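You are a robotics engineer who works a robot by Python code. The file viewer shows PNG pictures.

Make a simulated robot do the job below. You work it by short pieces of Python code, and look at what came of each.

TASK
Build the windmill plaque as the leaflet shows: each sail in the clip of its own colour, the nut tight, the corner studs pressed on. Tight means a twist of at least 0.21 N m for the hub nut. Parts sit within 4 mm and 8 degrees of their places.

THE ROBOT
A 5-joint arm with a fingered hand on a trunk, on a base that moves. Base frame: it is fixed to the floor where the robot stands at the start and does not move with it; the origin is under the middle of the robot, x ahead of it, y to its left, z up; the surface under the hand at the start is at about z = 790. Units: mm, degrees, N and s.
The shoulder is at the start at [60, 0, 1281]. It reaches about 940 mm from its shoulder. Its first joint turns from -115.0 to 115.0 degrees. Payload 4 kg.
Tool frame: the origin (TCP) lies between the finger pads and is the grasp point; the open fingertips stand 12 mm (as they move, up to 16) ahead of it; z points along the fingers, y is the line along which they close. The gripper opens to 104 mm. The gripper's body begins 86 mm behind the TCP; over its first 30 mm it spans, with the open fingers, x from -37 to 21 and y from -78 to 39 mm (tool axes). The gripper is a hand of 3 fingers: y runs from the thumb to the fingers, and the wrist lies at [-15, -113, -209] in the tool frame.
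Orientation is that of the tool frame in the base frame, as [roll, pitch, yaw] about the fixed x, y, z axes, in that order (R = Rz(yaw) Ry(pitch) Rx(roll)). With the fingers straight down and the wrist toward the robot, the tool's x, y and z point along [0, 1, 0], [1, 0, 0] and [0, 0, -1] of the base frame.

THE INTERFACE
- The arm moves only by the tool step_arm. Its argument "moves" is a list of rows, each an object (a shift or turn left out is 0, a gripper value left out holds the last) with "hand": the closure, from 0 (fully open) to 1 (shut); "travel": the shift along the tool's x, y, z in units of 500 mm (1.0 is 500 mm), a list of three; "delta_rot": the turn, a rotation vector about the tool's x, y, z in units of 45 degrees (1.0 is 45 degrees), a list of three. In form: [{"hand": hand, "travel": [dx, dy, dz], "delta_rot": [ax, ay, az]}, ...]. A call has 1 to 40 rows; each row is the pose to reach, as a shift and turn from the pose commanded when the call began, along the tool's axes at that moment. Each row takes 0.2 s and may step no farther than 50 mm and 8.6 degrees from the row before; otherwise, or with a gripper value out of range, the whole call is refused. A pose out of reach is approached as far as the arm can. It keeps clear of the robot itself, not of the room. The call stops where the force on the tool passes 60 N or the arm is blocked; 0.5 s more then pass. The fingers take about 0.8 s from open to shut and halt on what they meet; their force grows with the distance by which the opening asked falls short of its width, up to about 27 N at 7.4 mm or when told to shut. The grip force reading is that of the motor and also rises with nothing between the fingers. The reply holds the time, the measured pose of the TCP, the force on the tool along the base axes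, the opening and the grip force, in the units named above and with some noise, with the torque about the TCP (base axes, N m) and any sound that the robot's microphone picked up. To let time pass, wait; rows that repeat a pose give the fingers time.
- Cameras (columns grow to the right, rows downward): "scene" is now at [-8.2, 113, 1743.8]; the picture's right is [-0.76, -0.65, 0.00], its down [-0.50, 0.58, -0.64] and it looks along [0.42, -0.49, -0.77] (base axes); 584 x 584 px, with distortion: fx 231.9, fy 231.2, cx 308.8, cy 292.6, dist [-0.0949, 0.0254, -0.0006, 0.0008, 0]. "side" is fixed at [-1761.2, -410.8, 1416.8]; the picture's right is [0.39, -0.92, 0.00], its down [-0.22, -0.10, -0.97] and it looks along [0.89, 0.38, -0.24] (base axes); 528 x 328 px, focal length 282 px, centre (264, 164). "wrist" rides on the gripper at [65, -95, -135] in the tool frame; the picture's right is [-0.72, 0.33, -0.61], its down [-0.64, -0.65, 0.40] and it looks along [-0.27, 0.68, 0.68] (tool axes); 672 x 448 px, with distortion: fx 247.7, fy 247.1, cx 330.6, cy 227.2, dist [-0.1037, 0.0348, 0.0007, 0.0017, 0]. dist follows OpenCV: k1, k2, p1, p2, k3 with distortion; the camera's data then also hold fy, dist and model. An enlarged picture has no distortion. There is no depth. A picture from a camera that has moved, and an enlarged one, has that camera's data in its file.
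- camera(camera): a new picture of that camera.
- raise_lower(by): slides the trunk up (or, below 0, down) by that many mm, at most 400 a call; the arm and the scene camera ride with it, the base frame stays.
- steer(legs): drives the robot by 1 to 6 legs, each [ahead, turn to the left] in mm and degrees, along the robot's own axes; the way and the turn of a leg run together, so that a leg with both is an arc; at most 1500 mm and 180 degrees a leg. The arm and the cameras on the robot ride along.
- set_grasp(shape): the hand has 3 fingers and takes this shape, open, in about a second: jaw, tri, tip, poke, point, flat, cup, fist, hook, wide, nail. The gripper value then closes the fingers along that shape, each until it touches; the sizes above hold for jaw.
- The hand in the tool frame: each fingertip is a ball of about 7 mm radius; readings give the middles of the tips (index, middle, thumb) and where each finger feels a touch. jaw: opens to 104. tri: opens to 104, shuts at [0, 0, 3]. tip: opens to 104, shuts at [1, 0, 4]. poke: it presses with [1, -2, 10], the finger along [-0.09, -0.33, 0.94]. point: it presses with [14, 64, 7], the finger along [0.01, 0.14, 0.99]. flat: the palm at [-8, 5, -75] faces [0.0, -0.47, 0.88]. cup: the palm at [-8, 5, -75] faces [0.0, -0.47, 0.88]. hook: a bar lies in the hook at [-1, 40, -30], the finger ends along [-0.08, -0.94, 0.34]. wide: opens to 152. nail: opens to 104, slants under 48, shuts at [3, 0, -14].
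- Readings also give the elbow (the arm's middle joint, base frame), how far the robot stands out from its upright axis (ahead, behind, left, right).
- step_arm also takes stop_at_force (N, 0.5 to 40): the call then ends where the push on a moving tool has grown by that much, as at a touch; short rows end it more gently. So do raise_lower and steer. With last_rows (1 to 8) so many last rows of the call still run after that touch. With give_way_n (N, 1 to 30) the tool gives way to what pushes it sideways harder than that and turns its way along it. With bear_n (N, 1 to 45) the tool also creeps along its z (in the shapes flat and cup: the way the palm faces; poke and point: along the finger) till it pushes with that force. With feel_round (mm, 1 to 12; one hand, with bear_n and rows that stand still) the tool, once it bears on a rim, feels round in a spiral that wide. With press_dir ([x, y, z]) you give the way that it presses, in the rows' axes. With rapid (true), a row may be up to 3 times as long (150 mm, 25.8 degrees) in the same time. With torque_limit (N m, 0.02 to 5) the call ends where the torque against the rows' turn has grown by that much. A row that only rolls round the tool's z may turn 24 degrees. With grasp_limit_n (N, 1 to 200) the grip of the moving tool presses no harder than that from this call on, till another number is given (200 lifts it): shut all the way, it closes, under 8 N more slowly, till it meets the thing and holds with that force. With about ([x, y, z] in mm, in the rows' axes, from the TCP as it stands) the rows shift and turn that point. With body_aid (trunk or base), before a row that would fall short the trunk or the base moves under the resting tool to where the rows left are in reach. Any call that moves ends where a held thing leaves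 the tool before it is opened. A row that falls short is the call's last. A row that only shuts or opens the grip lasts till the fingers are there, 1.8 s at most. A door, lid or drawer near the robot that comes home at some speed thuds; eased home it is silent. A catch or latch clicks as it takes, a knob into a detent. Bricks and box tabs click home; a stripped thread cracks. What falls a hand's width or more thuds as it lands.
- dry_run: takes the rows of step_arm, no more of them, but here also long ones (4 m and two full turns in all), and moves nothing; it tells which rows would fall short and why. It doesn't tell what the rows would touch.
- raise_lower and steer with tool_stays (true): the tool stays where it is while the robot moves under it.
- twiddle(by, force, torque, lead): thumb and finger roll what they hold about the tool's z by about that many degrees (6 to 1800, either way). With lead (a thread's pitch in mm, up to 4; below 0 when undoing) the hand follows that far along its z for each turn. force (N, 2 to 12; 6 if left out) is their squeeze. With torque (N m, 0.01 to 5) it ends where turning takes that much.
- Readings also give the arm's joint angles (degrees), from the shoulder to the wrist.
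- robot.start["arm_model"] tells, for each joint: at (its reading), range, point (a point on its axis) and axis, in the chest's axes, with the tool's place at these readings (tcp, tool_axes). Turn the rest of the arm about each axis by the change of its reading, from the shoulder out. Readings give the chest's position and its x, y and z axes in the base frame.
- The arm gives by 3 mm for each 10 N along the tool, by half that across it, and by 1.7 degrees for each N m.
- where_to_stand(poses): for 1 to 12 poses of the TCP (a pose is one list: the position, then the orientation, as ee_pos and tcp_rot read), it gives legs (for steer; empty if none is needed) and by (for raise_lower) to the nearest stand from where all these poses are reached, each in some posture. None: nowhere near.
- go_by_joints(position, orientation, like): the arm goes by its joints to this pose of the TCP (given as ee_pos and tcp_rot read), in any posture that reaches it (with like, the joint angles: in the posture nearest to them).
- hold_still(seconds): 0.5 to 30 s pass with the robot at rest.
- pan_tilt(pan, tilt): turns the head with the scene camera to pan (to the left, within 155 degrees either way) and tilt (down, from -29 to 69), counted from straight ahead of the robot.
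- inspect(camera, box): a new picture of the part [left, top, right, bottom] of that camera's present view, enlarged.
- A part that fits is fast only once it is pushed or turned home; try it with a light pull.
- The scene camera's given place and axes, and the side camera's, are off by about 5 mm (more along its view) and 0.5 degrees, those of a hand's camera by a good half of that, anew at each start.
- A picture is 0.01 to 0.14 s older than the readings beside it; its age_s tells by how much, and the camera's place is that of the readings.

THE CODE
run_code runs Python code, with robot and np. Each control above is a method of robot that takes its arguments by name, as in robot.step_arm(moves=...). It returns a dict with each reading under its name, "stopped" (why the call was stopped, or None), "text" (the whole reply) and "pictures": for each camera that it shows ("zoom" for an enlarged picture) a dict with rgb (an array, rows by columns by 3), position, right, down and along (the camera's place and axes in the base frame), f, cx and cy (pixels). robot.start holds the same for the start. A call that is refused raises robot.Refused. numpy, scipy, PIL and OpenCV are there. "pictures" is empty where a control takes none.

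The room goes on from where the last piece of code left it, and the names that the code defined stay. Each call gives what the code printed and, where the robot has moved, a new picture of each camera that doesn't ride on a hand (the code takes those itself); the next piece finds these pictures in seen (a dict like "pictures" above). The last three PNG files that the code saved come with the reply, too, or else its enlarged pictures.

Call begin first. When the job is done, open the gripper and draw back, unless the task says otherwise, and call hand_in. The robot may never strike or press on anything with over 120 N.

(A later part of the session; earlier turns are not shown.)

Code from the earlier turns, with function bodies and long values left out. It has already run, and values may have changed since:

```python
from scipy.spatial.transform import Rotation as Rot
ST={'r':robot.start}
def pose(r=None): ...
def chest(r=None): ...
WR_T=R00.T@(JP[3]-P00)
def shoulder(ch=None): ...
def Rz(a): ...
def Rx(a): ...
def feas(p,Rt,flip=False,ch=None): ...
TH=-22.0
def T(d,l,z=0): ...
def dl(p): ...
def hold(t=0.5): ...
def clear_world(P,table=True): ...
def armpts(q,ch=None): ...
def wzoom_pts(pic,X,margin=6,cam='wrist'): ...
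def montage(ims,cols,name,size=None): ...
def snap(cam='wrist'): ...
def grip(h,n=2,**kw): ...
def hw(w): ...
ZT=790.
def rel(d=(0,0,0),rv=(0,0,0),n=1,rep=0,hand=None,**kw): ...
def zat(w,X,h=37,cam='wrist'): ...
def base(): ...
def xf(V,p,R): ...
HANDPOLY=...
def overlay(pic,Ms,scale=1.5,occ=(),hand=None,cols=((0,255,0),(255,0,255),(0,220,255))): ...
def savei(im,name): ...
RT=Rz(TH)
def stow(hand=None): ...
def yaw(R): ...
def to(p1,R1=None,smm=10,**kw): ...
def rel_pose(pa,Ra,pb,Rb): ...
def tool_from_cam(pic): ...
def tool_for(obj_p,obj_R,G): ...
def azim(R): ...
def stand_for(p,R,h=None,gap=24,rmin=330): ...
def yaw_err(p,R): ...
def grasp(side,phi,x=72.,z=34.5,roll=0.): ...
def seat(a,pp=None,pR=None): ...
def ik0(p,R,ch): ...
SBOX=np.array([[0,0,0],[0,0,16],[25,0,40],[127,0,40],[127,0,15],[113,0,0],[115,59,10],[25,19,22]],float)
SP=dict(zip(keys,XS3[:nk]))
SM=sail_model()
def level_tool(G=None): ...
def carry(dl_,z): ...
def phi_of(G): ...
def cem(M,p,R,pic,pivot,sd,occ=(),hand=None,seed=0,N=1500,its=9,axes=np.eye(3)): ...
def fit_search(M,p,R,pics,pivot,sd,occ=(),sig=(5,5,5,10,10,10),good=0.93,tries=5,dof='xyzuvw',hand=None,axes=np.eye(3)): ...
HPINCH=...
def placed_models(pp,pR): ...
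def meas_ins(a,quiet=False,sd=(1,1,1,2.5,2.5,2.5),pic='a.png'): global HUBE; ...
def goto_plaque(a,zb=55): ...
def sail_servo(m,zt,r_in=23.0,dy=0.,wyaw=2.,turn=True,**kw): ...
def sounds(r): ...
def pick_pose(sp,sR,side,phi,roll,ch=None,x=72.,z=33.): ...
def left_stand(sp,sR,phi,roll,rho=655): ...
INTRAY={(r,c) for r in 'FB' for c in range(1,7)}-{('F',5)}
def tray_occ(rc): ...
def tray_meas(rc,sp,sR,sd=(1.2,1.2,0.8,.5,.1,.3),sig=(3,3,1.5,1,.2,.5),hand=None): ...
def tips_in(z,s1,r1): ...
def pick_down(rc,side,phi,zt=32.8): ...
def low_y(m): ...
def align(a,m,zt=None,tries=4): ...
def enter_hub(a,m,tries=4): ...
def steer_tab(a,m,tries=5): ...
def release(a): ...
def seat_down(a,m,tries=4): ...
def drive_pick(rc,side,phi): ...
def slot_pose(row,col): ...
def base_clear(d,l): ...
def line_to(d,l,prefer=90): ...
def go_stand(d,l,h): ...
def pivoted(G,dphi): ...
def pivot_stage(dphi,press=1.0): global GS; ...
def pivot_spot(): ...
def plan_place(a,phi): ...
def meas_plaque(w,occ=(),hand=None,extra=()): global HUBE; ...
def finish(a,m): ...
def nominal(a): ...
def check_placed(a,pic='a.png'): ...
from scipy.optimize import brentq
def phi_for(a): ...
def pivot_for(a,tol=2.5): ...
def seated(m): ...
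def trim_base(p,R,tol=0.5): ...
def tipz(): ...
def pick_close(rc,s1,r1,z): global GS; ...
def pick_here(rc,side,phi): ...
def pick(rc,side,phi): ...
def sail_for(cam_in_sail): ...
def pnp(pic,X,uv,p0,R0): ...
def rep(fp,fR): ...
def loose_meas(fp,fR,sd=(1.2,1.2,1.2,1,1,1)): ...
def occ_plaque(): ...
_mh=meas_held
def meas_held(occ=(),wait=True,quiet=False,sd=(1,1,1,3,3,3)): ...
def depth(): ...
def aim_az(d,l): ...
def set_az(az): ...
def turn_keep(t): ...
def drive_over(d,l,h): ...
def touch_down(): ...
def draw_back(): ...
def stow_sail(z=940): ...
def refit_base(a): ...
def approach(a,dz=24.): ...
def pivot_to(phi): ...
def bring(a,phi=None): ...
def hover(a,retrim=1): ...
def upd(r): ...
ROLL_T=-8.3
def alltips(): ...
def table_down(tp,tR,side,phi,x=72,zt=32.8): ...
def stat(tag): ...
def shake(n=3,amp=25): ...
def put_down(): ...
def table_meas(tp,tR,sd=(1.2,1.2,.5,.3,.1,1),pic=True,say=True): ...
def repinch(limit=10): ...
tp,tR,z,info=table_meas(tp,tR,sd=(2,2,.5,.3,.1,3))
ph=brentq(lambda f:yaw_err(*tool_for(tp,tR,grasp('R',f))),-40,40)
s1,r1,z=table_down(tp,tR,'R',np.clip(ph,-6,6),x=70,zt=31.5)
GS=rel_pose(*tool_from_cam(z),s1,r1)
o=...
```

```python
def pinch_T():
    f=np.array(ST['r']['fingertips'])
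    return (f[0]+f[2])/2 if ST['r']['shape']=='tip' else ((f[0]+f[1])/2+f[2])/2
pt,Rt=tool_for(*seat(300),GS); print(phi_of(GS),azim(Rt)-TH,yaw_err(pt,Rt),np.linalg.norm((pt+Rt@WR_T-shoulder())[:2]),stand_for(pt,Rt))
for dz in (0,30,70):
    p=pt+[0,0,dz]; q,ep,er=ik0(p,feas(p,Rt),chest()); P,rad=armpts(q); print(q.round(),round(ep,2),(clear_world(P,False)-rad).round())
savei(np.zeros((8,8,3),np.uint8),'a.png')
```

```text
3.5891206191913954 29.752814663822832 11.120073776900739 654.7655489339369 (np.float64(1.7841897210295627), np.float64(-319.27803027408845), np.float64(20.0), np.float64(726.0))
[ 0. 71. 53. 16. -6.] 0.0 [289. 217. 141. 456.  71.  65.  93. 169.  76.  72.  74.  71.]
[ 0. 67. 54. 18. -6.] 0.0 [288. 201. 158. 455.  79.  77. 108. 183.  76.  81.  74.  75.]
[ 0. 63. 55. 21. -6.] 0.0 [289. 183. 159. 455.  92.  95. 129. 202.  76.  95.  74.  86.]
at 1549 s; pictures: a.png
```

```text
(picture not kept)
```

```python
to(pose()[0],level_tool()); r=rel((0,0,-16),n=16,stop_at_force=1.5); stat('down')
pivot_stage(13,1.2); stat('pivot'); rel((0,0,10),n=4); o=stat('lifted')
pt,Rt=tool_for(*seat(300),GS); print(phi_of(GS),azim(Rt)-TH,yaw_err(pt,Rt),np.linalg.norm((pt+Rt@WR_T-shoulder())[:2]),np.round(stand_for(pt,Rt)))
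savei(overlay(o[3],SM.at(*o[:2]),0.7,(),HPINCH),'a.png')
```

```text
down q 0.932 dturn [-0.4 -0.   0.2] TCP [69.   0.1 36.9] [[62.2, 6.8, 32.5], [79.6, 5.5, 35.1], [69.2, -6.7, 33.1]] w 0.0 gf 9.8 Fz 0.13 [True, True, True]
pivot q 0.921 dturn [-8.3 -0.  -0.5] TCP [68.1  0.2 37.2] [[62.7, 6.7, 32.4], [78.5, 7.3, 37.5], [69.2, -6.1, 32.6]] w 0.0 gf 10.2 Fz 2.01 [True, True, True]
lifted q 0.923 dturn [ 2.3 -4.3 -0.7] TCP [68.6  0.2 37.4] [[62.8, 6.4, 32.8], [78.9, 7.4, 36.6], [69.5, -6.3, 33.0]] w 0.0 gf 10.0 Fz -0.31 [True, True, True]
12.345834644421611 21.35947594570937 2.128178723546938 627.1732710333447 [   2. -177.   20.  640.]
at 1560 s; pictures: scene, side, a.png
```

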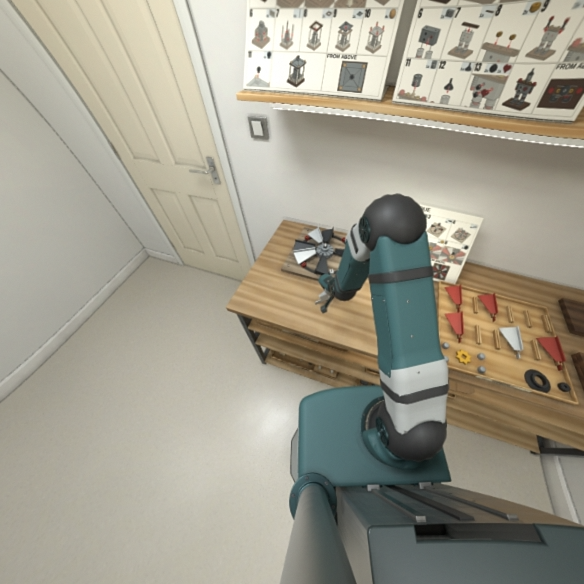

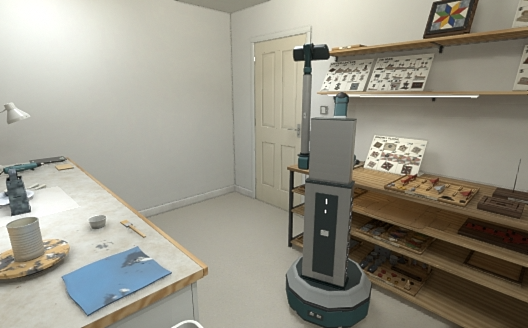

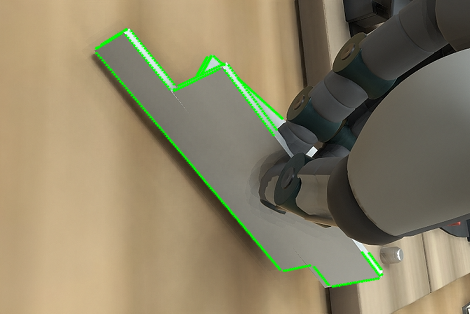

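```python
rel((0,0,60),n=5); refit_base(300); m=hover(300); m=align(300,m)
```

```text
yaw err 2.1 -> 0.5
turn left over [-1.6  0.  -1.5]
stub [26.34  0.67 31.52] rim y -0.11 tab [138.55  -4.87  37.58] ypr [-2.8 -3.1  1.1] | q 0.896 pl 929/1324 hub 241/241 hub [ 0.04 -0.24] -0.12 | tipz 33.6 33.9 F [-0.08, 0.56, -0.23]
yaw err at hover 5.7
new stand [   3. -224.   20.  668.]
base [   4.1 -224.3   20.6]
yaw err 3.6 -> -0.0
turn left over [0.1 0.  0.1]
stub [24.12 -1.12 34.07] rim y -1.08 tab [136.62  -1.14  33.52] ypr [ 0.1  0.3 -0.4] | q 0.931 pl 847/1254 hub 199/199 hub [ 0.04 -0.23] -0.09 | tipz 33.1 33.5 F [0.27, 0.15, -0.51]
yaw err at hover -0.6
stub [23.1   0.41 28.43] rim y 0.48 tab [135.63   0.49  27.93] ypr [0.1 0.3 0.1] | q 0.935 pl 832/1201 hub 189/189 hub [ 0.05 -0.26] -0.12 | tipz 33.1 33.5 F [0.46, -0.5, 0.05]
stub [23.17 -0.96 27.07] rim y -0.88 tab [135.68  -0.74  27.08] ypr [ 0.2 -0.  -0.8] | q 0.953 pl 888/1286 hub 229/234 hub [ 0.05 -0.24] -0.1 | tipz 33.1 33.3 F [-0.07, -0.33, 0.19]
stub [23.27  0.06 27.88] rim y 0.14 tab [135.79   0.26  27.82] ypr [ 0.2  0.  -0.8] | q 0.945 pl 794/1184 hub 191/191 hub [ 0.05 -0.25] -0.12 | tipz 33.0 33.3 F [0.18, 0.0, -0.23]
at 1630 s; pictures: scene, side, a.png
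```

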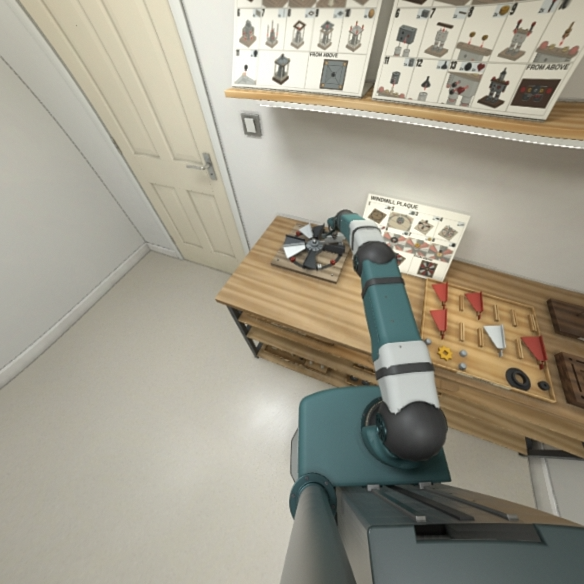

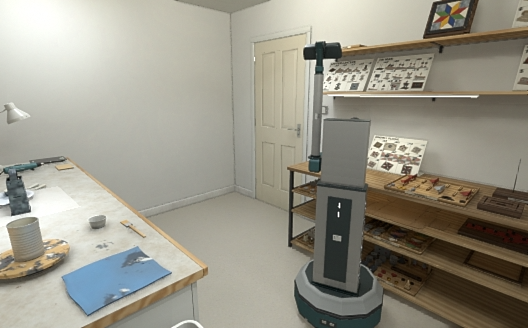

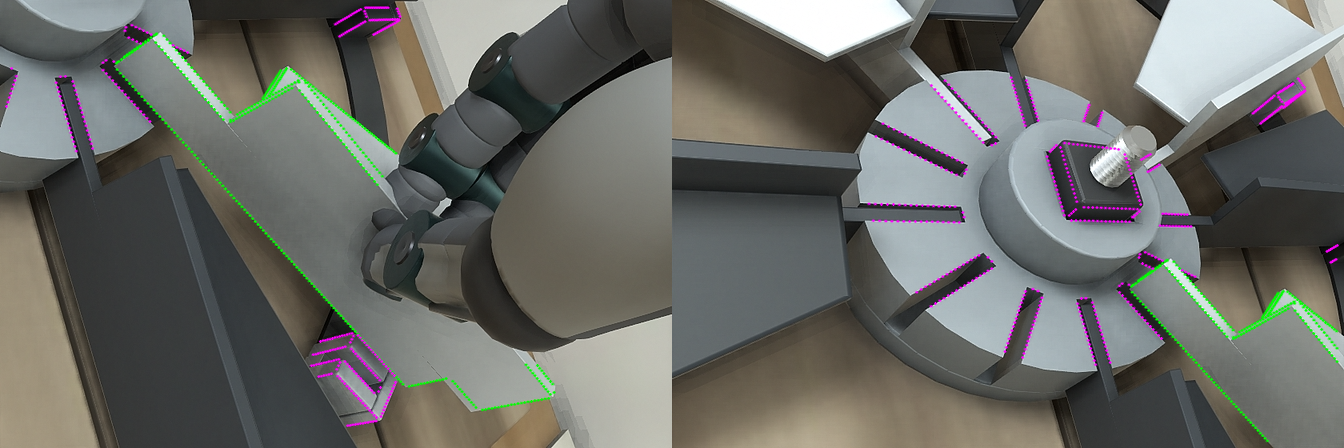

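```python
m,ok=finish(300,m)
print(ok)
```

```text
stub [22.21 -0.65 21.5 ] rim y -0.51 tab [134.72  -0.1   20.19] ypr [ 0.4  0.7 -1.4] | q 0.896 pl 783/1155 hub 179/179 hub [ 0.02 -0.26] -0.11 | tipz 32.9 33.1 F [-0.02, -0.07, 0.01]
stub [22.51 -1.35  9.86] rim y -1.24 tab [135.02  -0.91   9.21] ypr [ 0.3  0.3 -2.7] | q 0.906 pl 885/1256 hub 234/234 hub [ 0.04 -0.25] -0.09 | tipz 32.8 32.8 F [0.04, -0.16, 2.54]
placed 300 stub [22.62 -1.84 10.65] tab [134.9   -1.11   9.84] ypr [ 0.4  0.4 -3.3] q 0.898 plaque [747.88 212.37 809.05] -0.6
True
at 1640 s; pictures: scene, side, a.png
```

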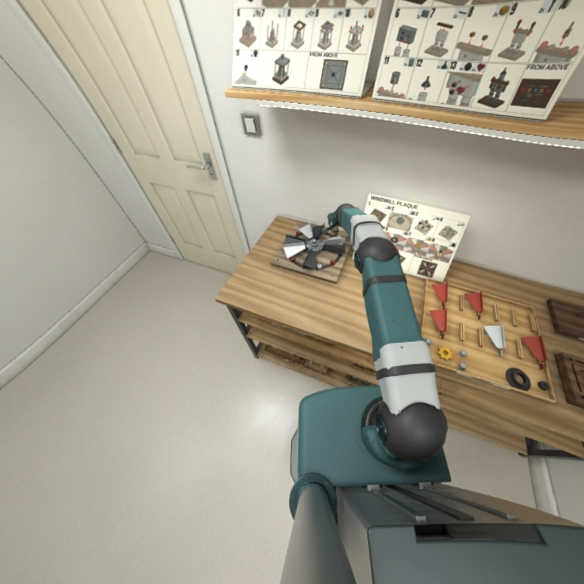

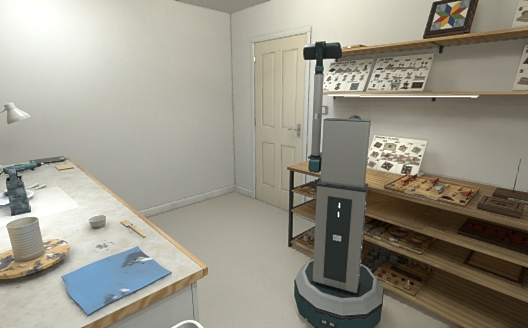

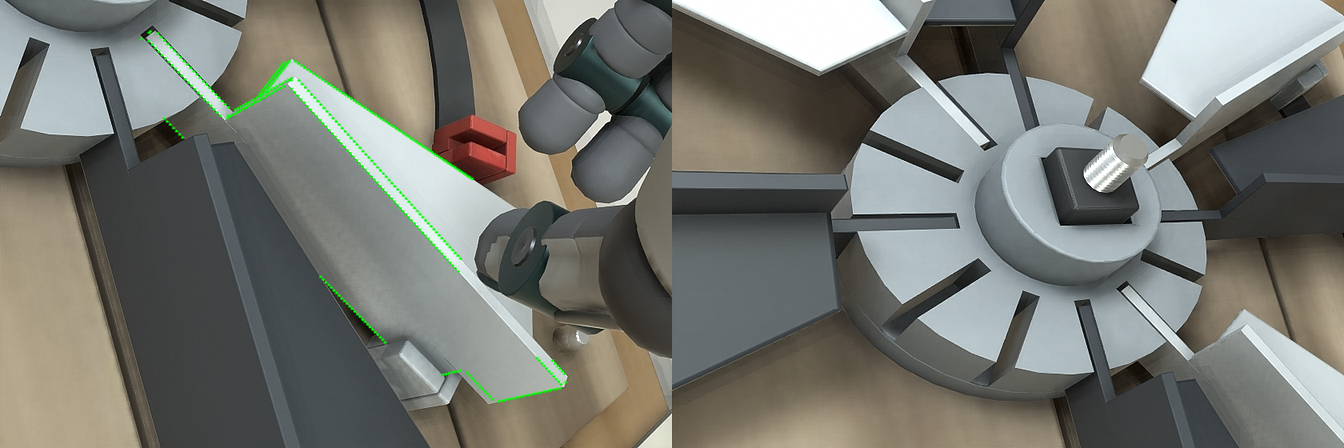

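```python
import inspect as _i
w=snap(); pp,pR,hp,hR,ip,ih,zh,pics=meas_plaque(w,SM.at(*seat(300)).solids,hand=HANDPOLY)
F=pR@Rz(300)
z1=zat(w,pp+F@[33,0,24],h=22); z2=zat(w,pp+F@[130,0,14],h=30); z3=zat(w,pp+pR@Rz(120)@[33,0,24],h=22); z4=zat(w,pp+pR@Rz(270)@[33,0,24],h=22)
montage([z1['rgb'],z2['rgb'],z3['rgb'],z4['rgb']],2,'a.png')
print(SP)
```

```text
{'L': np.float64(125.54089445488177), 'a': np.float64(24.60861402964914), 'tb': np.float64(112.28127037988223), 'h': np.float64(15.449229223401495), 'H': np.float64(38.70868783087852), 't': np.float64(3.0074796482880624), 'zb': np.float64(27.244372192224244), 'sl': np.float64(0.30288823001380805), 'yo': np.float64(58.00052263568392), 'xo': np.float64(113.81897104054899), 'yi': np.float64(19.00219439122894), 'xm': np.float64(119.75848449943321), 'ym': np.float64(35.744022629093685), 'tk': np.float64(1.9259368764959126), 'xr': np.float64(125.71501482103771), 'xi': np.float64(24.52600404750993), 'c': np.float64(0.22367492660275887)}
at 1640 s; pictures: a.png
```

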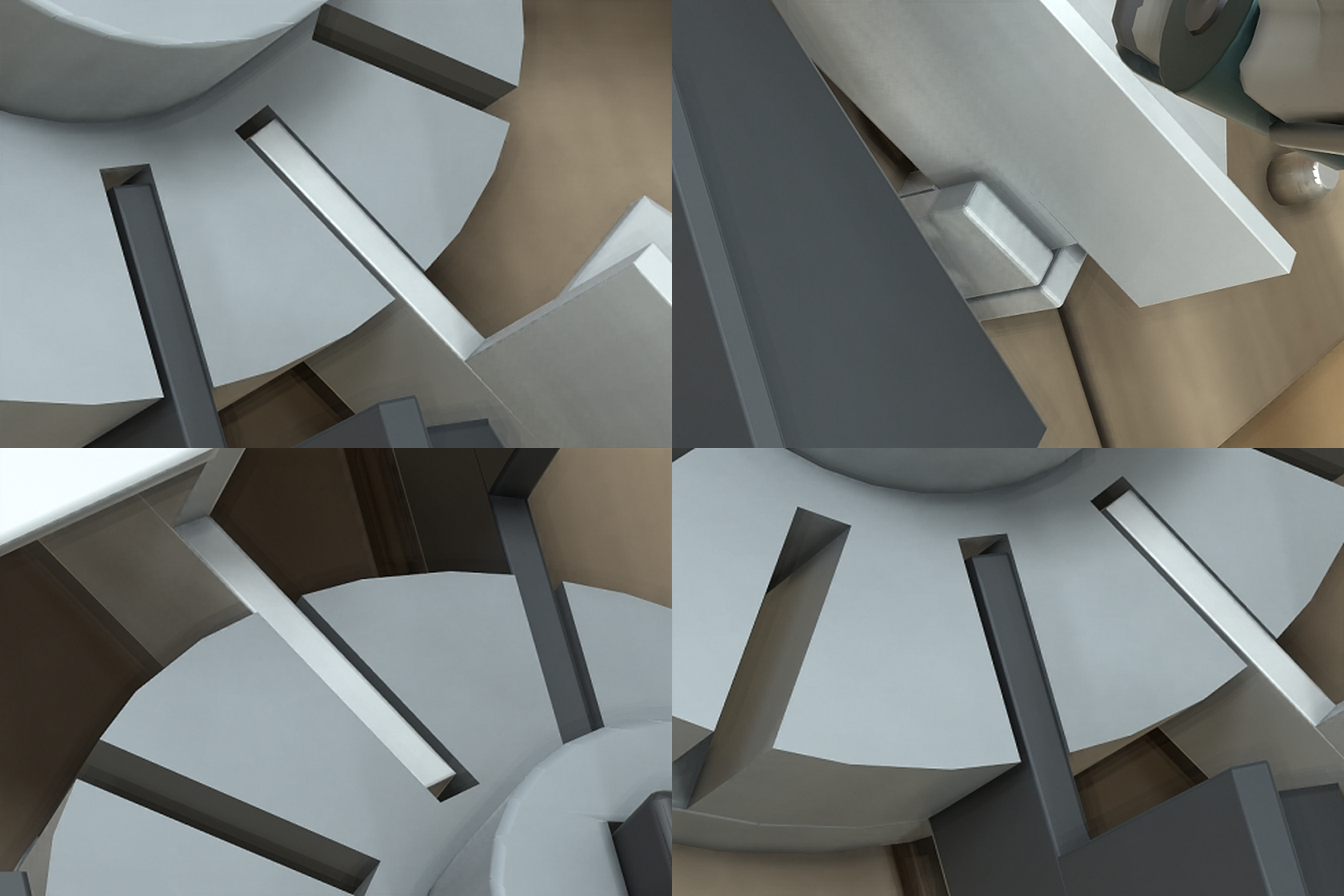

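```python
savei(np.zeros((8,8,3),np.uint8),'a.png')
```

```text
at 1640 s; pictures: a.png
```

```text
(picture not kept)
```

```python
print(base(), INTRAY, ST['r'].keys())
savei(np.zeros((8,8,3),np.uint8),'a.png')
```

```text
(np.float64(3.823983961233685), np.float64(-224.6237457319778), np.float64(20.578929445724498)) {('B', 1), ('B', 3), ('F', 1), ('F', 4), ('F', 6)} dict_keys(['stopped', 'text', 'time_s', 'ee_pos', 'tcp_rot', 'contact_force', 'mean force', 'ft_torque', 'width', 'gripper_force', 'shape', 'fingertips', 'joint angles', 'elbow', 'trunk travel left (down, up)', 'robot x, y, heading', 'stands out', 'chest position', 'chest axes', 'head pan, tilt', 'pictures'])
at 1640 s; pictures: a.png
```

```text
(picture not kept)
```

```python
print('GS now: phi',phi_of(GS),'tips',tipz() if False else '')
GJ=GS  # measured jaw grasp (side R, phi~12)
print(Rot.from_matrix(grasp('R',phi_of(GS))[1].T@GS[1]).as_rotvec(degrees=True).round(1))
for phi in (-20,-15,-13,-10,-5,0,5,10):
    G=pivoted(GJ,phi-phi_of(GJ))
    for a in (210,240):
        pt,Rt=tool_for(*seat(a),G); st=stand_for(pt,Rt); print('R jaw',a,phi,None if st is None else np.round(st),'az',round(azim(Rt)-TH))
for a,phis in ((60,(38,35,30,20,10)),(150,(-15,-20,-24,-30))):
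    for phi in phis:
        pt,Rt=tool_for(*seat(a),grasp('L',phi)); st=stand_for(pt,Rt); print('L',a,phi,None if st is None else np.round(st),'az',round(azim(Rt)-TH))
draw_back(); stow(); print(pose()[0])
savei(np.zeros((8,8,3),np.uint8),'a.png')
```

```text
GS now: phi 9.42294649527014 tips 
[-8.5  0.3 -5.7]
R jaw 210 -20 [ 44. 645. -40. 556.] az -40
R jaw 240 -20 [  8. 222. -10. 470.] az -10
R jaw 210 -15 [ 76. 695. -44. 570.] az -44
R jaw 240 -15 [  9. 275. -14. 484.] az -14
R jaw 210 -13 [ 92. 714. -45. 574.] az -45
R jaw 240 -13 [  9. 298. -15. 492.] az -15
R jaw 210 -10 [118. 741. -48. 578.] az -48
R jaw 240 -10 [  9. 334. -18. 504.] az -18
R jaw 210 -5 [174. 779. -52. 574.] az -52
R jaw 240 -5 [ 10. 396. -20. 528.] az -22
R jaw 210 0 [243. 805. -61. 558.] az -57
R jaw 240 0 [ 10. 464. -20. 558.] az -27
R jaw 210 5 [320. 817. -70. 530.] az -62
R jaw 240 5 [ 14. 539. -23. 592.] az -32
R jaw 210 10 [386. 816. -70. 500.] az -67
R jaw 240 10 [ 35. 624. -37. 620.] az -37
L 60 38 [  6. 136.   9. 566.] az 9
L 60 35 [  8. 165.   7. 566.] az 7
L 60 30 [  8. 218.   3. 570.] az 3
L 60 20 [  9. 348.  -6. 588.] az -6
L 60 10 [ 12. 518. -18. 632.] az -18
L 150 -15 [   2. -273.   20.  676.] az 40
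L 150 -20 [   3. -174.   20.  608.] az 35
L 150 -24 [   4. -110.   20.  566.] az 31
L 150 -30 [  5. -34.  20. 518.] az 26
[ 420.2 -219.6  950.1]
at 1645 s; pictures: scene, side, a.png
```

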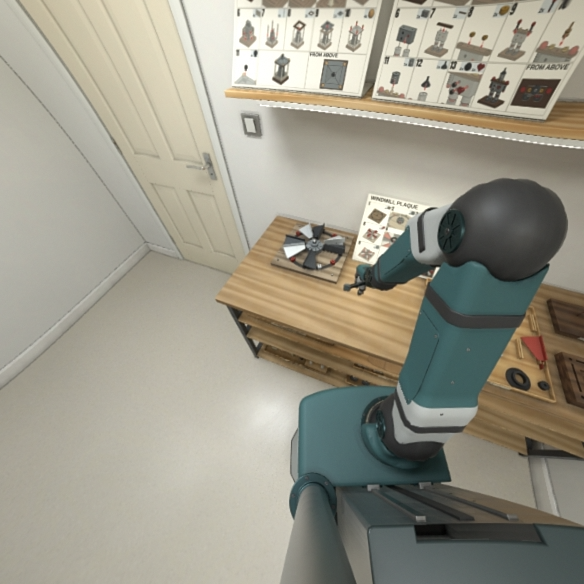

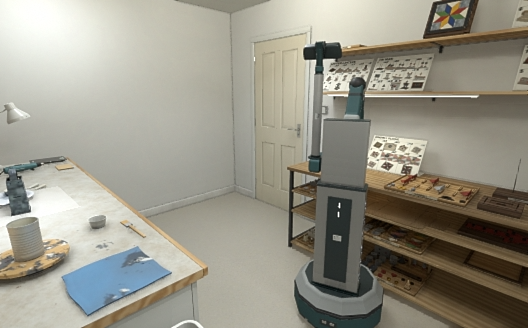

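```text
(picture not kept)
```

```python
upd(robot.set_grasp(shape='tip'))
drive_pick(('F',4),'R',44)
s1,r1,z=pick_down(('F',4),'R',44,zt=32.3)
```

```text
base [   3.3 -866.1    3.9] [-324.3, -803.5, -18.1] [-321.4, -804.3, 1144.2] t 1661.0
skew -16.6
hover q 0.936 off [-0.53  1.58  0.96] (array([75.5, 10.9, 53.6]), array([ 66.5, -17.2,  53. ]))
down q 0.932 (array([76.8, 13.3, 37.4]), array([ 67.9, -14.8,  36.8])) [-0.45, 0.02, 0.2] False
down q 0.932 (array([77. , 13.9, 33.4]), array([ 68.1, -14.2,  32.8])) [0.03, -0.22, -0.14] False
at 1670 s; pictures: scene, side, a.png
```

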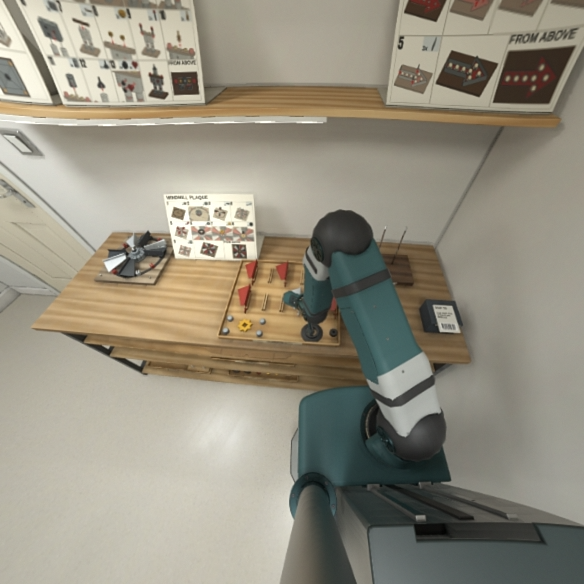

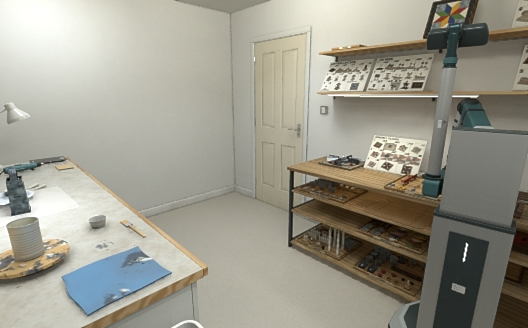

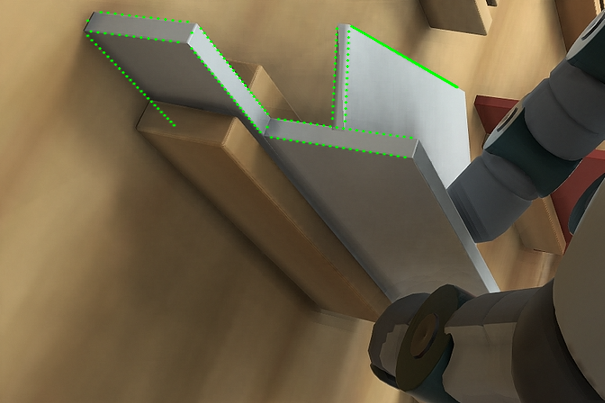

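```python
o=pick_close(('F',4),s1,r1,z)
print(o is not None, depth(), tipz())
```

```text
held q 0.979 dturn [-0.4  0.1 -0. ] ypr [-0.3 -0.  -3. ] phi 42.1 tips [74.3  6.7 31.7] [70.5 -5.6 33.8] gf 9.8 F [0.97, -0.44, 1.99]
held q 0.915 dturn [ 1.1  2.4 -0.2] ypr [-0.6  2.6 -1.9] phi 44.7 tips [75.5  7.1 31.6] [70.4 -6.  33.9] gf 4.3 F [-0.11, 1.04, -0.03]
held q 0.943 dturn [ -5.1  -2.3 -15.1] ypr [-15.5  -0.9  -7.4] phi 42.8 tips [74.   8.1 32. ] [72.6 -6.  33.1] gf 4.8 F [0.08, -0.31, -0.42]
True 33.13964951326472 (array([74.  ,  8.11, 31.97]), array([72.57, -6.01, 33.14]))
at 1676 s; pictures: scene, side, a.png
```

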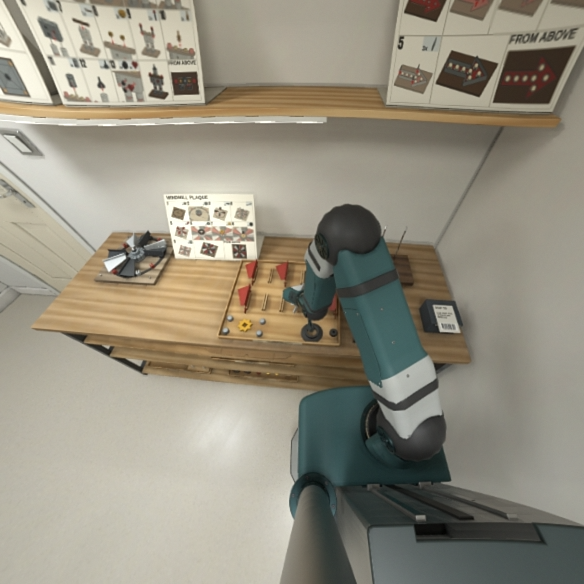

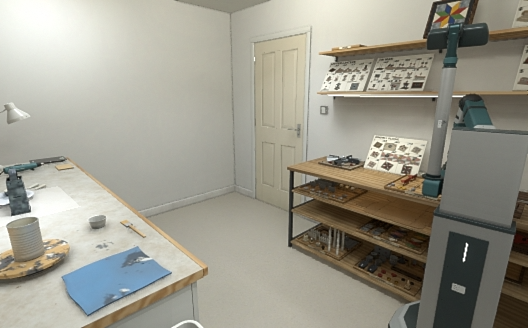

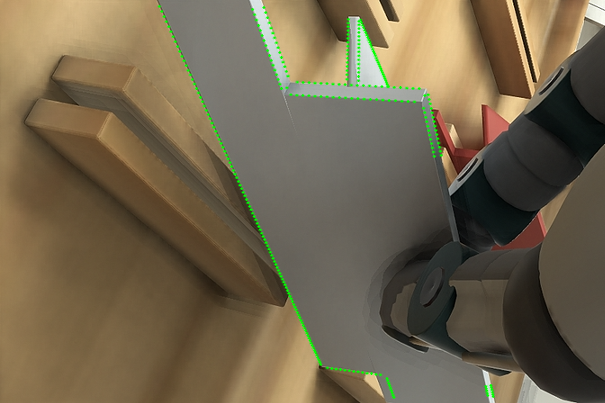

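```python
rel((0,0,45),n=5); o=meas_held()
print(ST['r']['gripper_force'], ST['r']['width'])
_pivot_spot=pivot_spot
SPOT=(425,-205)
def pivot_spot(): return SPOT if SPOT else _pivot_spot()
# check reach
R=level_tool(); pt=T(SPOT[0],SPOT[1],ZT+30); Rf=feas(pt,R); print('rho',np.linalg.norm((pt+Rf@WR_T-shoulder())[:2]), 'az',azim(Rf)-TH)
R0=feas(pt,level_tool(pivoted(GS,-55))); print('rho at -12',np.linalg.norm((pt+R0@WR_T-shoulder())[:2]))
carry(SPOT,868); o=meas_held(); print(depth())
savei(overlay(o[3],SM.at(*o[:2]),0.9,(),HPINCH),'a.png')
```

```text
held q 0.948 dturn [-0.3  0.1  0.1] ypr [-15.3  -0.8  -7.5] phi 42.9 tips [73.9  7.9 32.1] [72.4 -6.3 33.2] gf 4.5 F [0.06, -0.11, 0.08]
4.5 0.0
rho 566.4824746532975 az 62.385977946066305
rho at -12 618.5008421456204
held q 0.94 dturn [-0.1 -0.  -0.4] ypr [13.1 -0.2 -0.2] phi 42.9 tips [73.7  7.9 32.2] [72.3 -6.2 33.3] gf 4.0 F [0.3, -0.36, -0.28]
33.2572305785009
at 1682 s; pictures: scene, side, a.png
```

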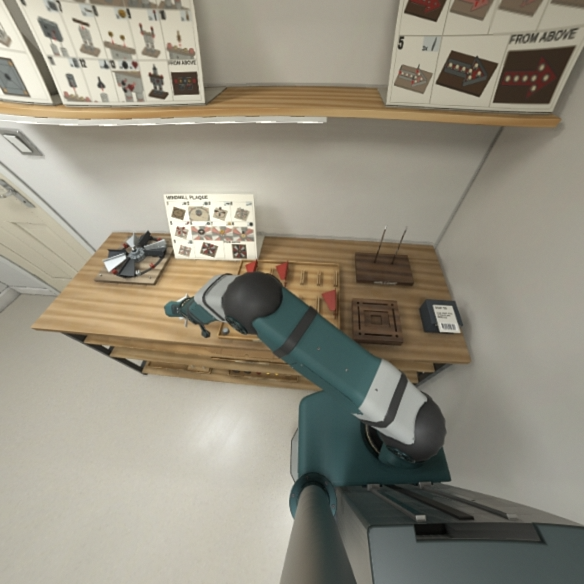

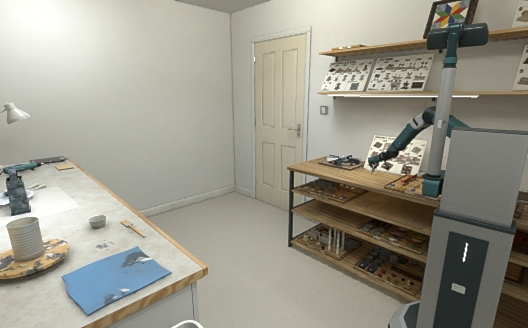

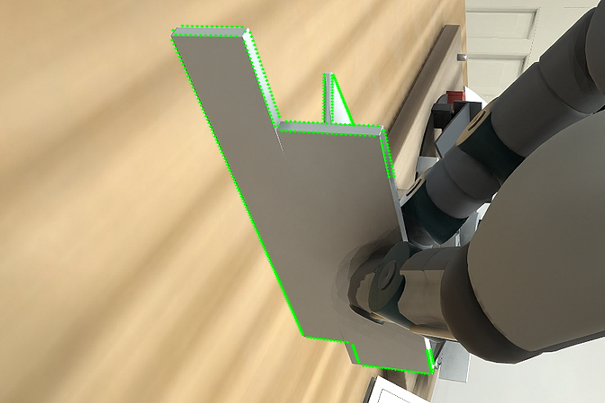

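```python
o=pivot_to(-7); print(depth(),phi_of(GS))
```

```text
held q 0.916 dturn [-0. -0. -0.] ypr [12.6  0.5 -0. ] phi 42.9 tips [73.6  7.9 32.2] [72.3 -6.2 33.3] gf 3.9 F [0.18, 0.03, 0.05]
held q 0.914 dturn [ 2.6  3.2 -0.9] ypr [-35.2   3.4   1. ] phi -5.6 tips [71.8  7.7 31.4] [72.7 -6.7 31.8] gf 4.4 F [0.0, 0.79, -0.32]
31.7584113507498 -5.610564843278921
at 1709 s; pictures: scene, side, a.png
```

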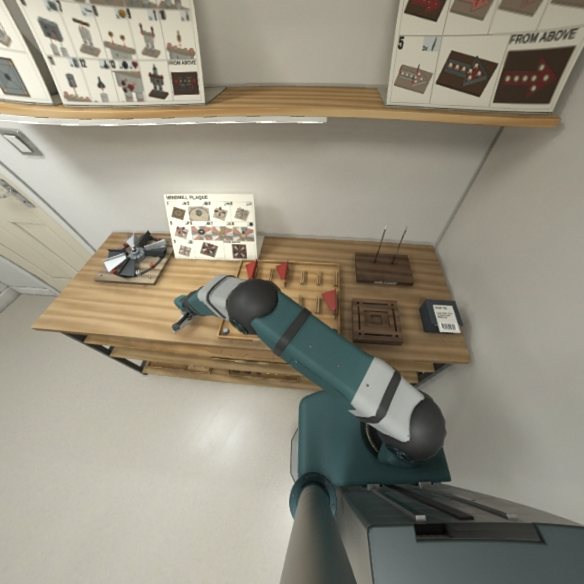

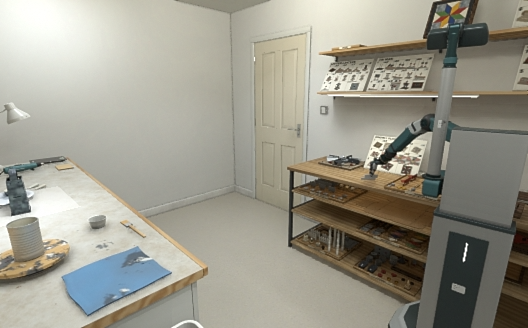

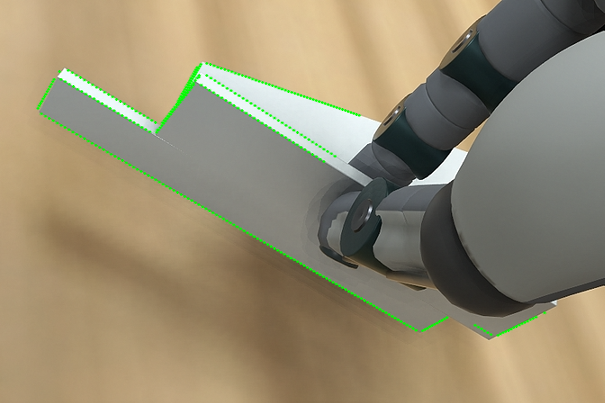

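```python
tp,tR=put_down(); rel((0,0,35),n=3)
upd(robot.set_grasp(shape='jaw')); grip(hw(20),n=3)
s1,r1,z,info=table_meas(tp,tR,sd=(2,2,.5,.3,.1,3))
for phi in (-12,-9,-6,-3):
    print(phi,-yaw_err(*tool_for(s1,r1,grasp('R',phi,x=70,z=31.5))))
```

```text
table q 0.884 [ 344.13 -162.39  790.88] [-32.3   0.   -8.3] tips [68.   3.8 95.2] [ 71.4 -30.   86.3] F [-0.13, -0.1, 0.05]
-12 -16.345615003748605
-9 -11.692544026121254
-6 -6.757324987208904
-3 -1.61229085669882
at 1720 s; pictures: scene, side, a.png
```

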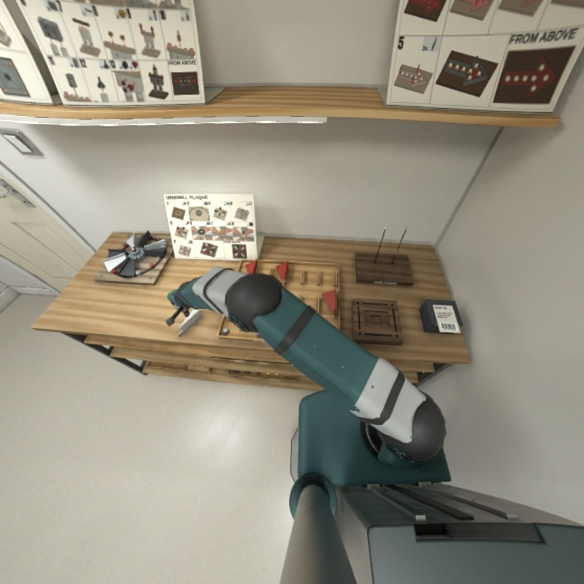

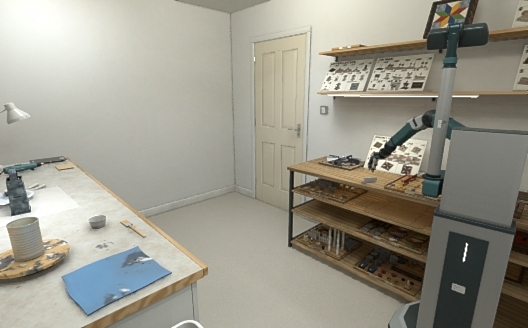

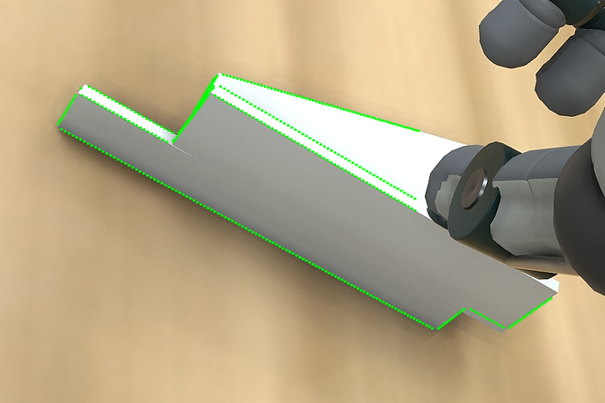

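```python
def jaw_up(s1,r1,side,phi,x=70,zt=31.5):
    global GS
    s1,r1,z=table_down(s1,r1,side,phi,x=x,zt=zt)
    GS=rel_pose(*tool_from_cam(z),s1,r1); grip(1.0,n=4,grasp_limit_n=10)
    o=meas_held(sd=(1.5,1.5,1,4,3,7)); print((np.array(ST['r']['fingertips'])-GS[0])@GS[1],ST['r'].get('touch'))
    rel((0,0,10),n=4); o=meas_held(sd=(1,1,1,4,3,4)); rel((0,0,25),n=4); o=meas_held()
    print((np.array(ST['r']['fingertips'])-GS[0])@GS[1])
    savei(overlay(o[3],SM.at(*o[:2]),0.9,(),HPINCH),'a.png'); return o
o=jaw_up(s1,r1,'R',-5)
```

```text
skew -5.1
table q 0.981 [ 345.5  -160.85  791.11] [-32.1   0.   -8.2] tips [65.7 14.5 53.5] [ 68.6 -20.6  53.8] F [0.13, -0.22, 0.19]
table q 0.968 [ 344.63 -160.33  791.4 ] [-32.2   0.1  -8.2] tips [66.  16.8 35.4] [ 68.8 -18.3  35.6] F [0.2, 0.08, -0.04]
table q 0.978 [ 345.09 -162.47  790.5 ] [-32.3  -0.1  -8.1] tips [65.3 17.2 32.1] [ 68.3 -17.9  32.4] F [0.41, -0.33, 0.34]
held q 0.925 dturn [-0.2  1.1 -6.3] ypr [-38.6   0.1  -8.3] phi -4.7 tips [64.5  7.3 34.7] [71.3 -7.  35.6] gf 9.9 F [-0.05, 0.26, 1.04]
[[64.54  7.27 34.73]
 [82.15  8.89 33.29]
 [71.28 -6.97 35.56]] [[6.4, -1.5, 2.9], [-12.9, -0.8, 6.9], [-0.4, -6.0, 1.8]]
held q 0.86 dturn [-3.1 -0.5  1. ] ypr [-37.6  -0.3 -11.6] phi -5.2 tips [64.7  7.  35.6] [71.2 -6.6 35.7] gf 10.0 F [-0.14, -0.03, -0.24]
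held q 0.958 dturn [0.2 0.5 0.7] ypr [-36.9   0.4 -11.3] phi -4.6 tips [65.7  6.7 35.2] [70.5 -6.4 35.6] gf 9.9 F [-0.21, 0.08, -0.57]
[[65.69  6.74 35.17]
 [81.85  8.39 34.04]
 [70.5  -6.43 35.57]]
at 1731 s; pictures: scene, side, a.png
```

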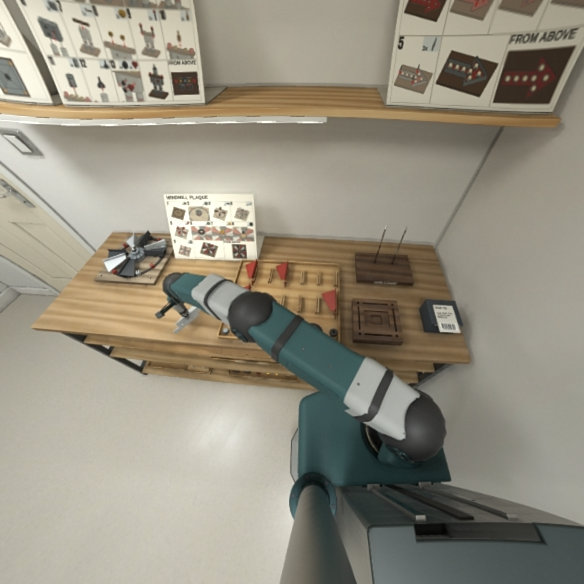

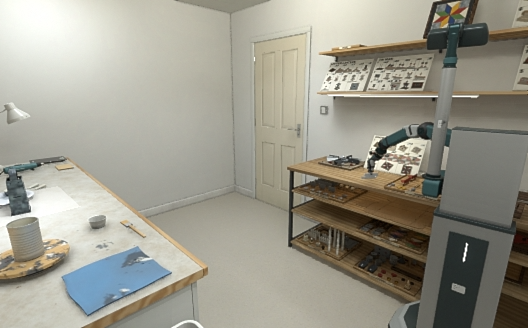

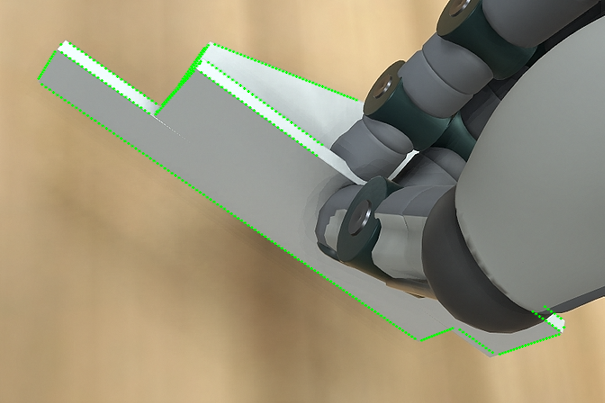

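```python
def rest_here():
    R=level_tool(); p=pose()[0]; to([p[0],p[1],ZT+7-(R@GS[0])[2]],R,smm=12); o=meas_held(quiet=True)
    r=rel((0,0,-12),n=14,stop_at_force=1.5); assert r['stopped']; return meas_held()
o=rest_here(); o=repinch(); rel((0,0,10),n=4); o=meas_held(); rel((0,0,25),n=4); o=meas_held()
print((np.array(ST['r']['fingertips'])-GS[0])@GS[1]); savei(overlay(o[3],SM.at(*o[:2]),0.9,(),HPINCH),'a.png')
```

```text
held q 0.958 dturn [-0.3  0.1 -0.1] ypr [-33.8   0.3  -0.1] phi -4.4 tips [65.7  6.8 35. ] [70.4 -6.4 35.3] gf 9.8 F [0.23, -0.16, 0.85]
held q 0.932 dturn [-0.1  0.9 -0.1] ypr [-34.5   0.2  -8.3] phi -4.2 tips [70.1  7.5 34.6] [75.  -6.3 33.5] gf 9.9 F [0.62, 0.3, 1.94]
held q 0.888 dturn [0.3 2.1 2.6] ypr [-32.1   2.7  -7.8] phi -1.6 tips [70.   8.9 34.6] [75.  -6.  33.4] gf 9.5 F [0.04, 0.03, -0.14]
held q 0.887 dturn [-0.4  1.9  2.3] ypr [-30.1   5.   -8. ] phi 0.8 tips [69.7  7.7 34.5] [74.  -6.1 33.6] gf 10.5 F [0.08, 0.09, -0.37]
[[69.75  7.71 34.48]
 [85.69  7.64 33.97]
 [74.03 -6.14 33.59]]
at 1746 s; pictures: scene, side, a.png
```

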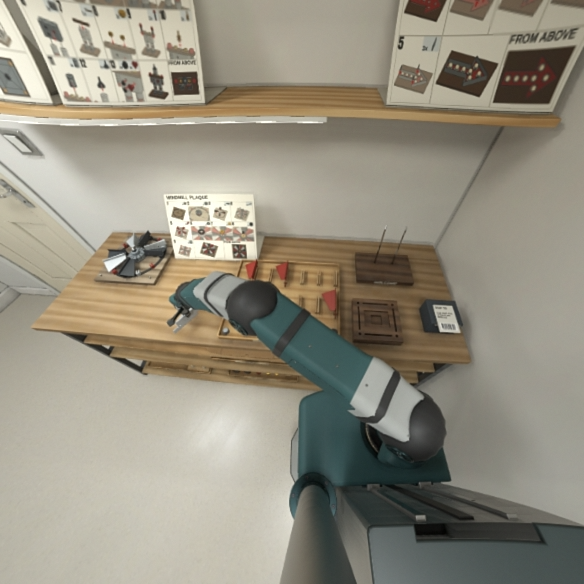

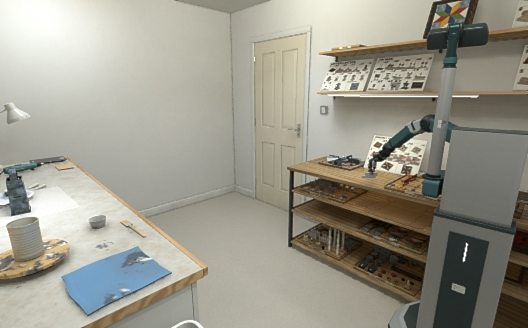

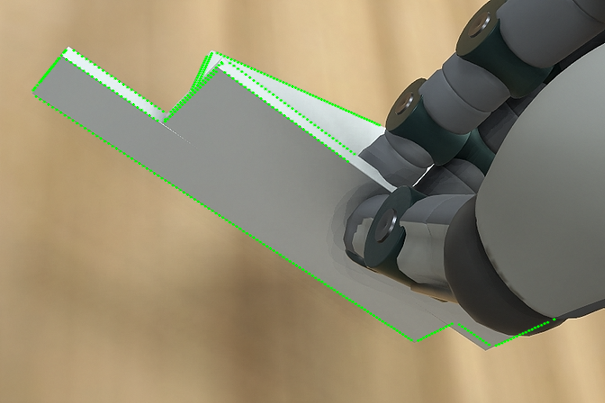

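```python
for k in range(3):
    o=meas_held(); print((np.array(ST['r']['fingertips'])-GS[0])@GS[1], ST['r']['touch'])
print(np.array(ST['r']['fingertips']))
savei(overlay(o[3],SM.at(*o[:2]),1.8,(),HPINCH),'a.png')
```

```text
held q 0.887 dturn [0. 0. 0.] ypr [-30.1   5.   -8. ] phi 0.8 tips [69.7  7.7 34.5] [74.  -6.1 33.6] gf 10.0 F [-0.08, -0.32, -0.65]
[[69.74  7.73 34.48]
 [85.68  7.65 33.98]
 [74.02 -6.12 33.59]] [[4.4, 0.6, 2.7], [-11.7, 1.9, 6.1], [0.3, -3.3, 2.8]]
held q 0.887 dturn [-0. -0. -0.] ypr [-30.1   5.   -8. ] phi 0.8 tips [69.7  7.7 34.5] [74.  -6.1 33.6] gf 10.1 F [-0.25, 0.14, -0.07]
[[69.75  7.73 34.47]
 [85.69  7.65 33.97]
 [74.02 -6.12 33.58]] [[4.9, 0.6, 1.4], [-11.6, 2.1, 5.9], [-0.1, -2.7, 3.2]]
held q 0.873 dturn [-0. -0. -0.] ypr [-30.1   5.   -8. ] phi 0.8 tips [69.7  7.7 34.5] [74.  -6.1 33.6] gf 9.6 F [-0.07, -0.12, 0.14]
[[69.75  7.73 34.47]
 [85.69  7.66 33.96]
 [74.03 -6.12 33.57]] [[4.5, -0.3, 1.9], [-11.6, 2.0, 6.0], [0.1, -3.1, 3.0]]
[[  5.3   5.    3.3]
 [-10.6   6.    4. ]
 [  0.   -8.4   1.5]]
at 1748 s; pictures: scene, side, a.png
```

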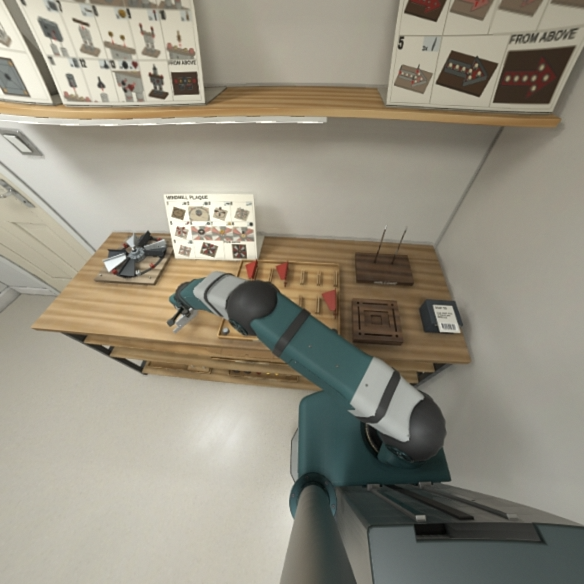

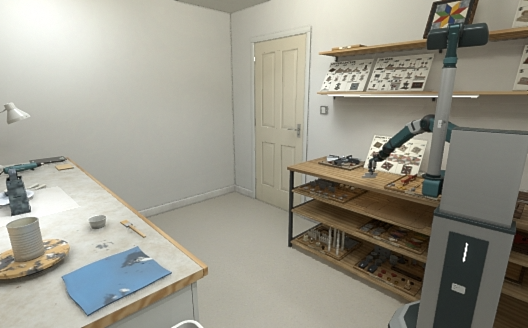

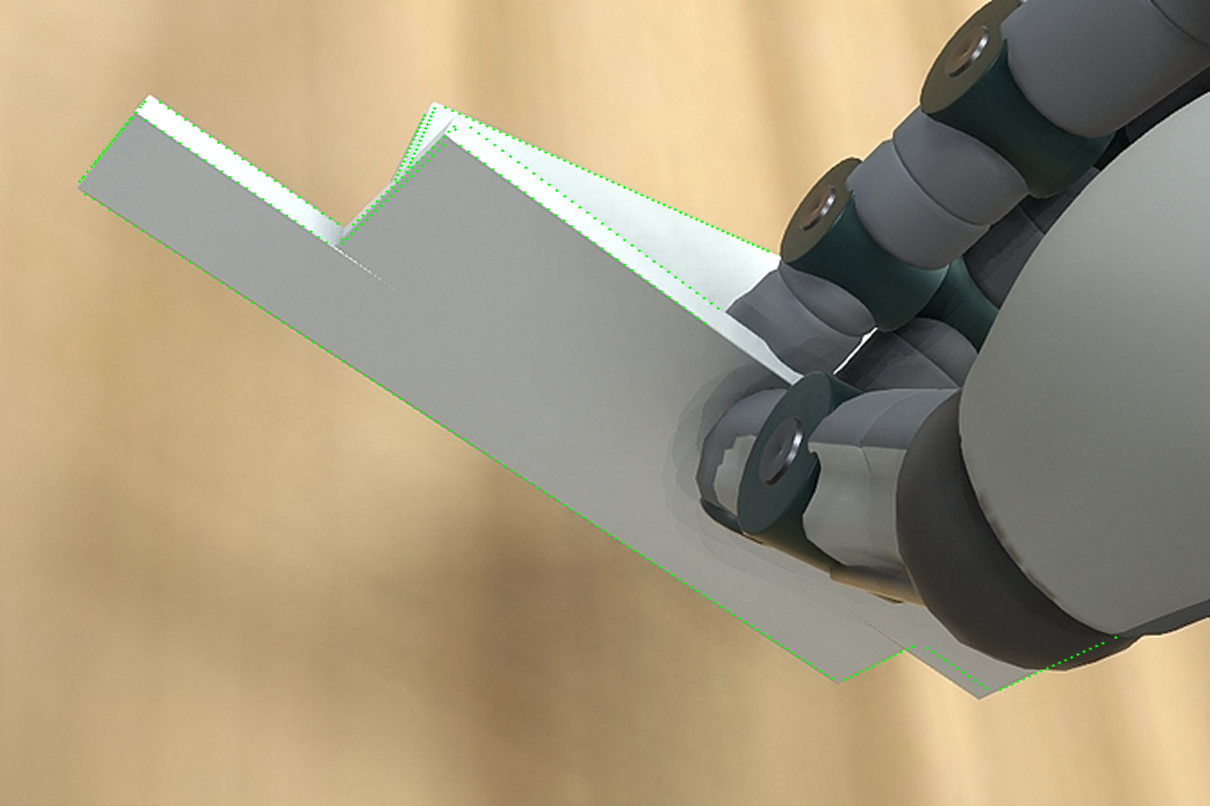

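```python
stow_sail(); o=meas_held(); st=plan_place(210,phi_of(GS))
drive_over(-60,800,-60); o=meas_held()
st=plan_place(210,phi_of(GS)); drive_over(*st[:3]); o=meas_held()
print(yaw_err(*tool_for(*seat(210),GS)))
savei(overlay(o[3],SM.at(*o[:2]),0.8,(),HPINCH),'a.png')
```

```text
held q 0.925 dturn [ 0.9 -1.5 -1.7] ypr [-87.4  -1.7   0.6] phi -1.0 tips [70.   7.5 34.4] [74.7 -6.2 33.6] gf 10.1 F [0.01, -0.1, -0.28]
plan 210 -1.041150486247414 stand [305. 816. -70. 534.] az -62
base [-58.1 803.  -59.9]
held q 0.929 dturn [2.5 1.2 0.1] ypr [-130.8   -0.3    2.3] phi 0.2 tips [70.6  7.2 33.5] [74.5 -6.  33.6] gf 10.5 F [0.37, 0.03, 0.07]
plan 210 0.22211844986082355 stand [326. 815. -70. 532.] az -63
base [325.  816.9 -68.8]
held q 0.93 dturn [0.4 0.7 1.2] ypr [-160.3    1.     2.4] phi 1.0 tips [68.8  5.3 35. ] [74.9 -6.1 34.4] gf 9.9 F [-0.05, 0.05, -0.02]
-1.791001811339811
at 1830 s; pictures: scene, side, a.png
```

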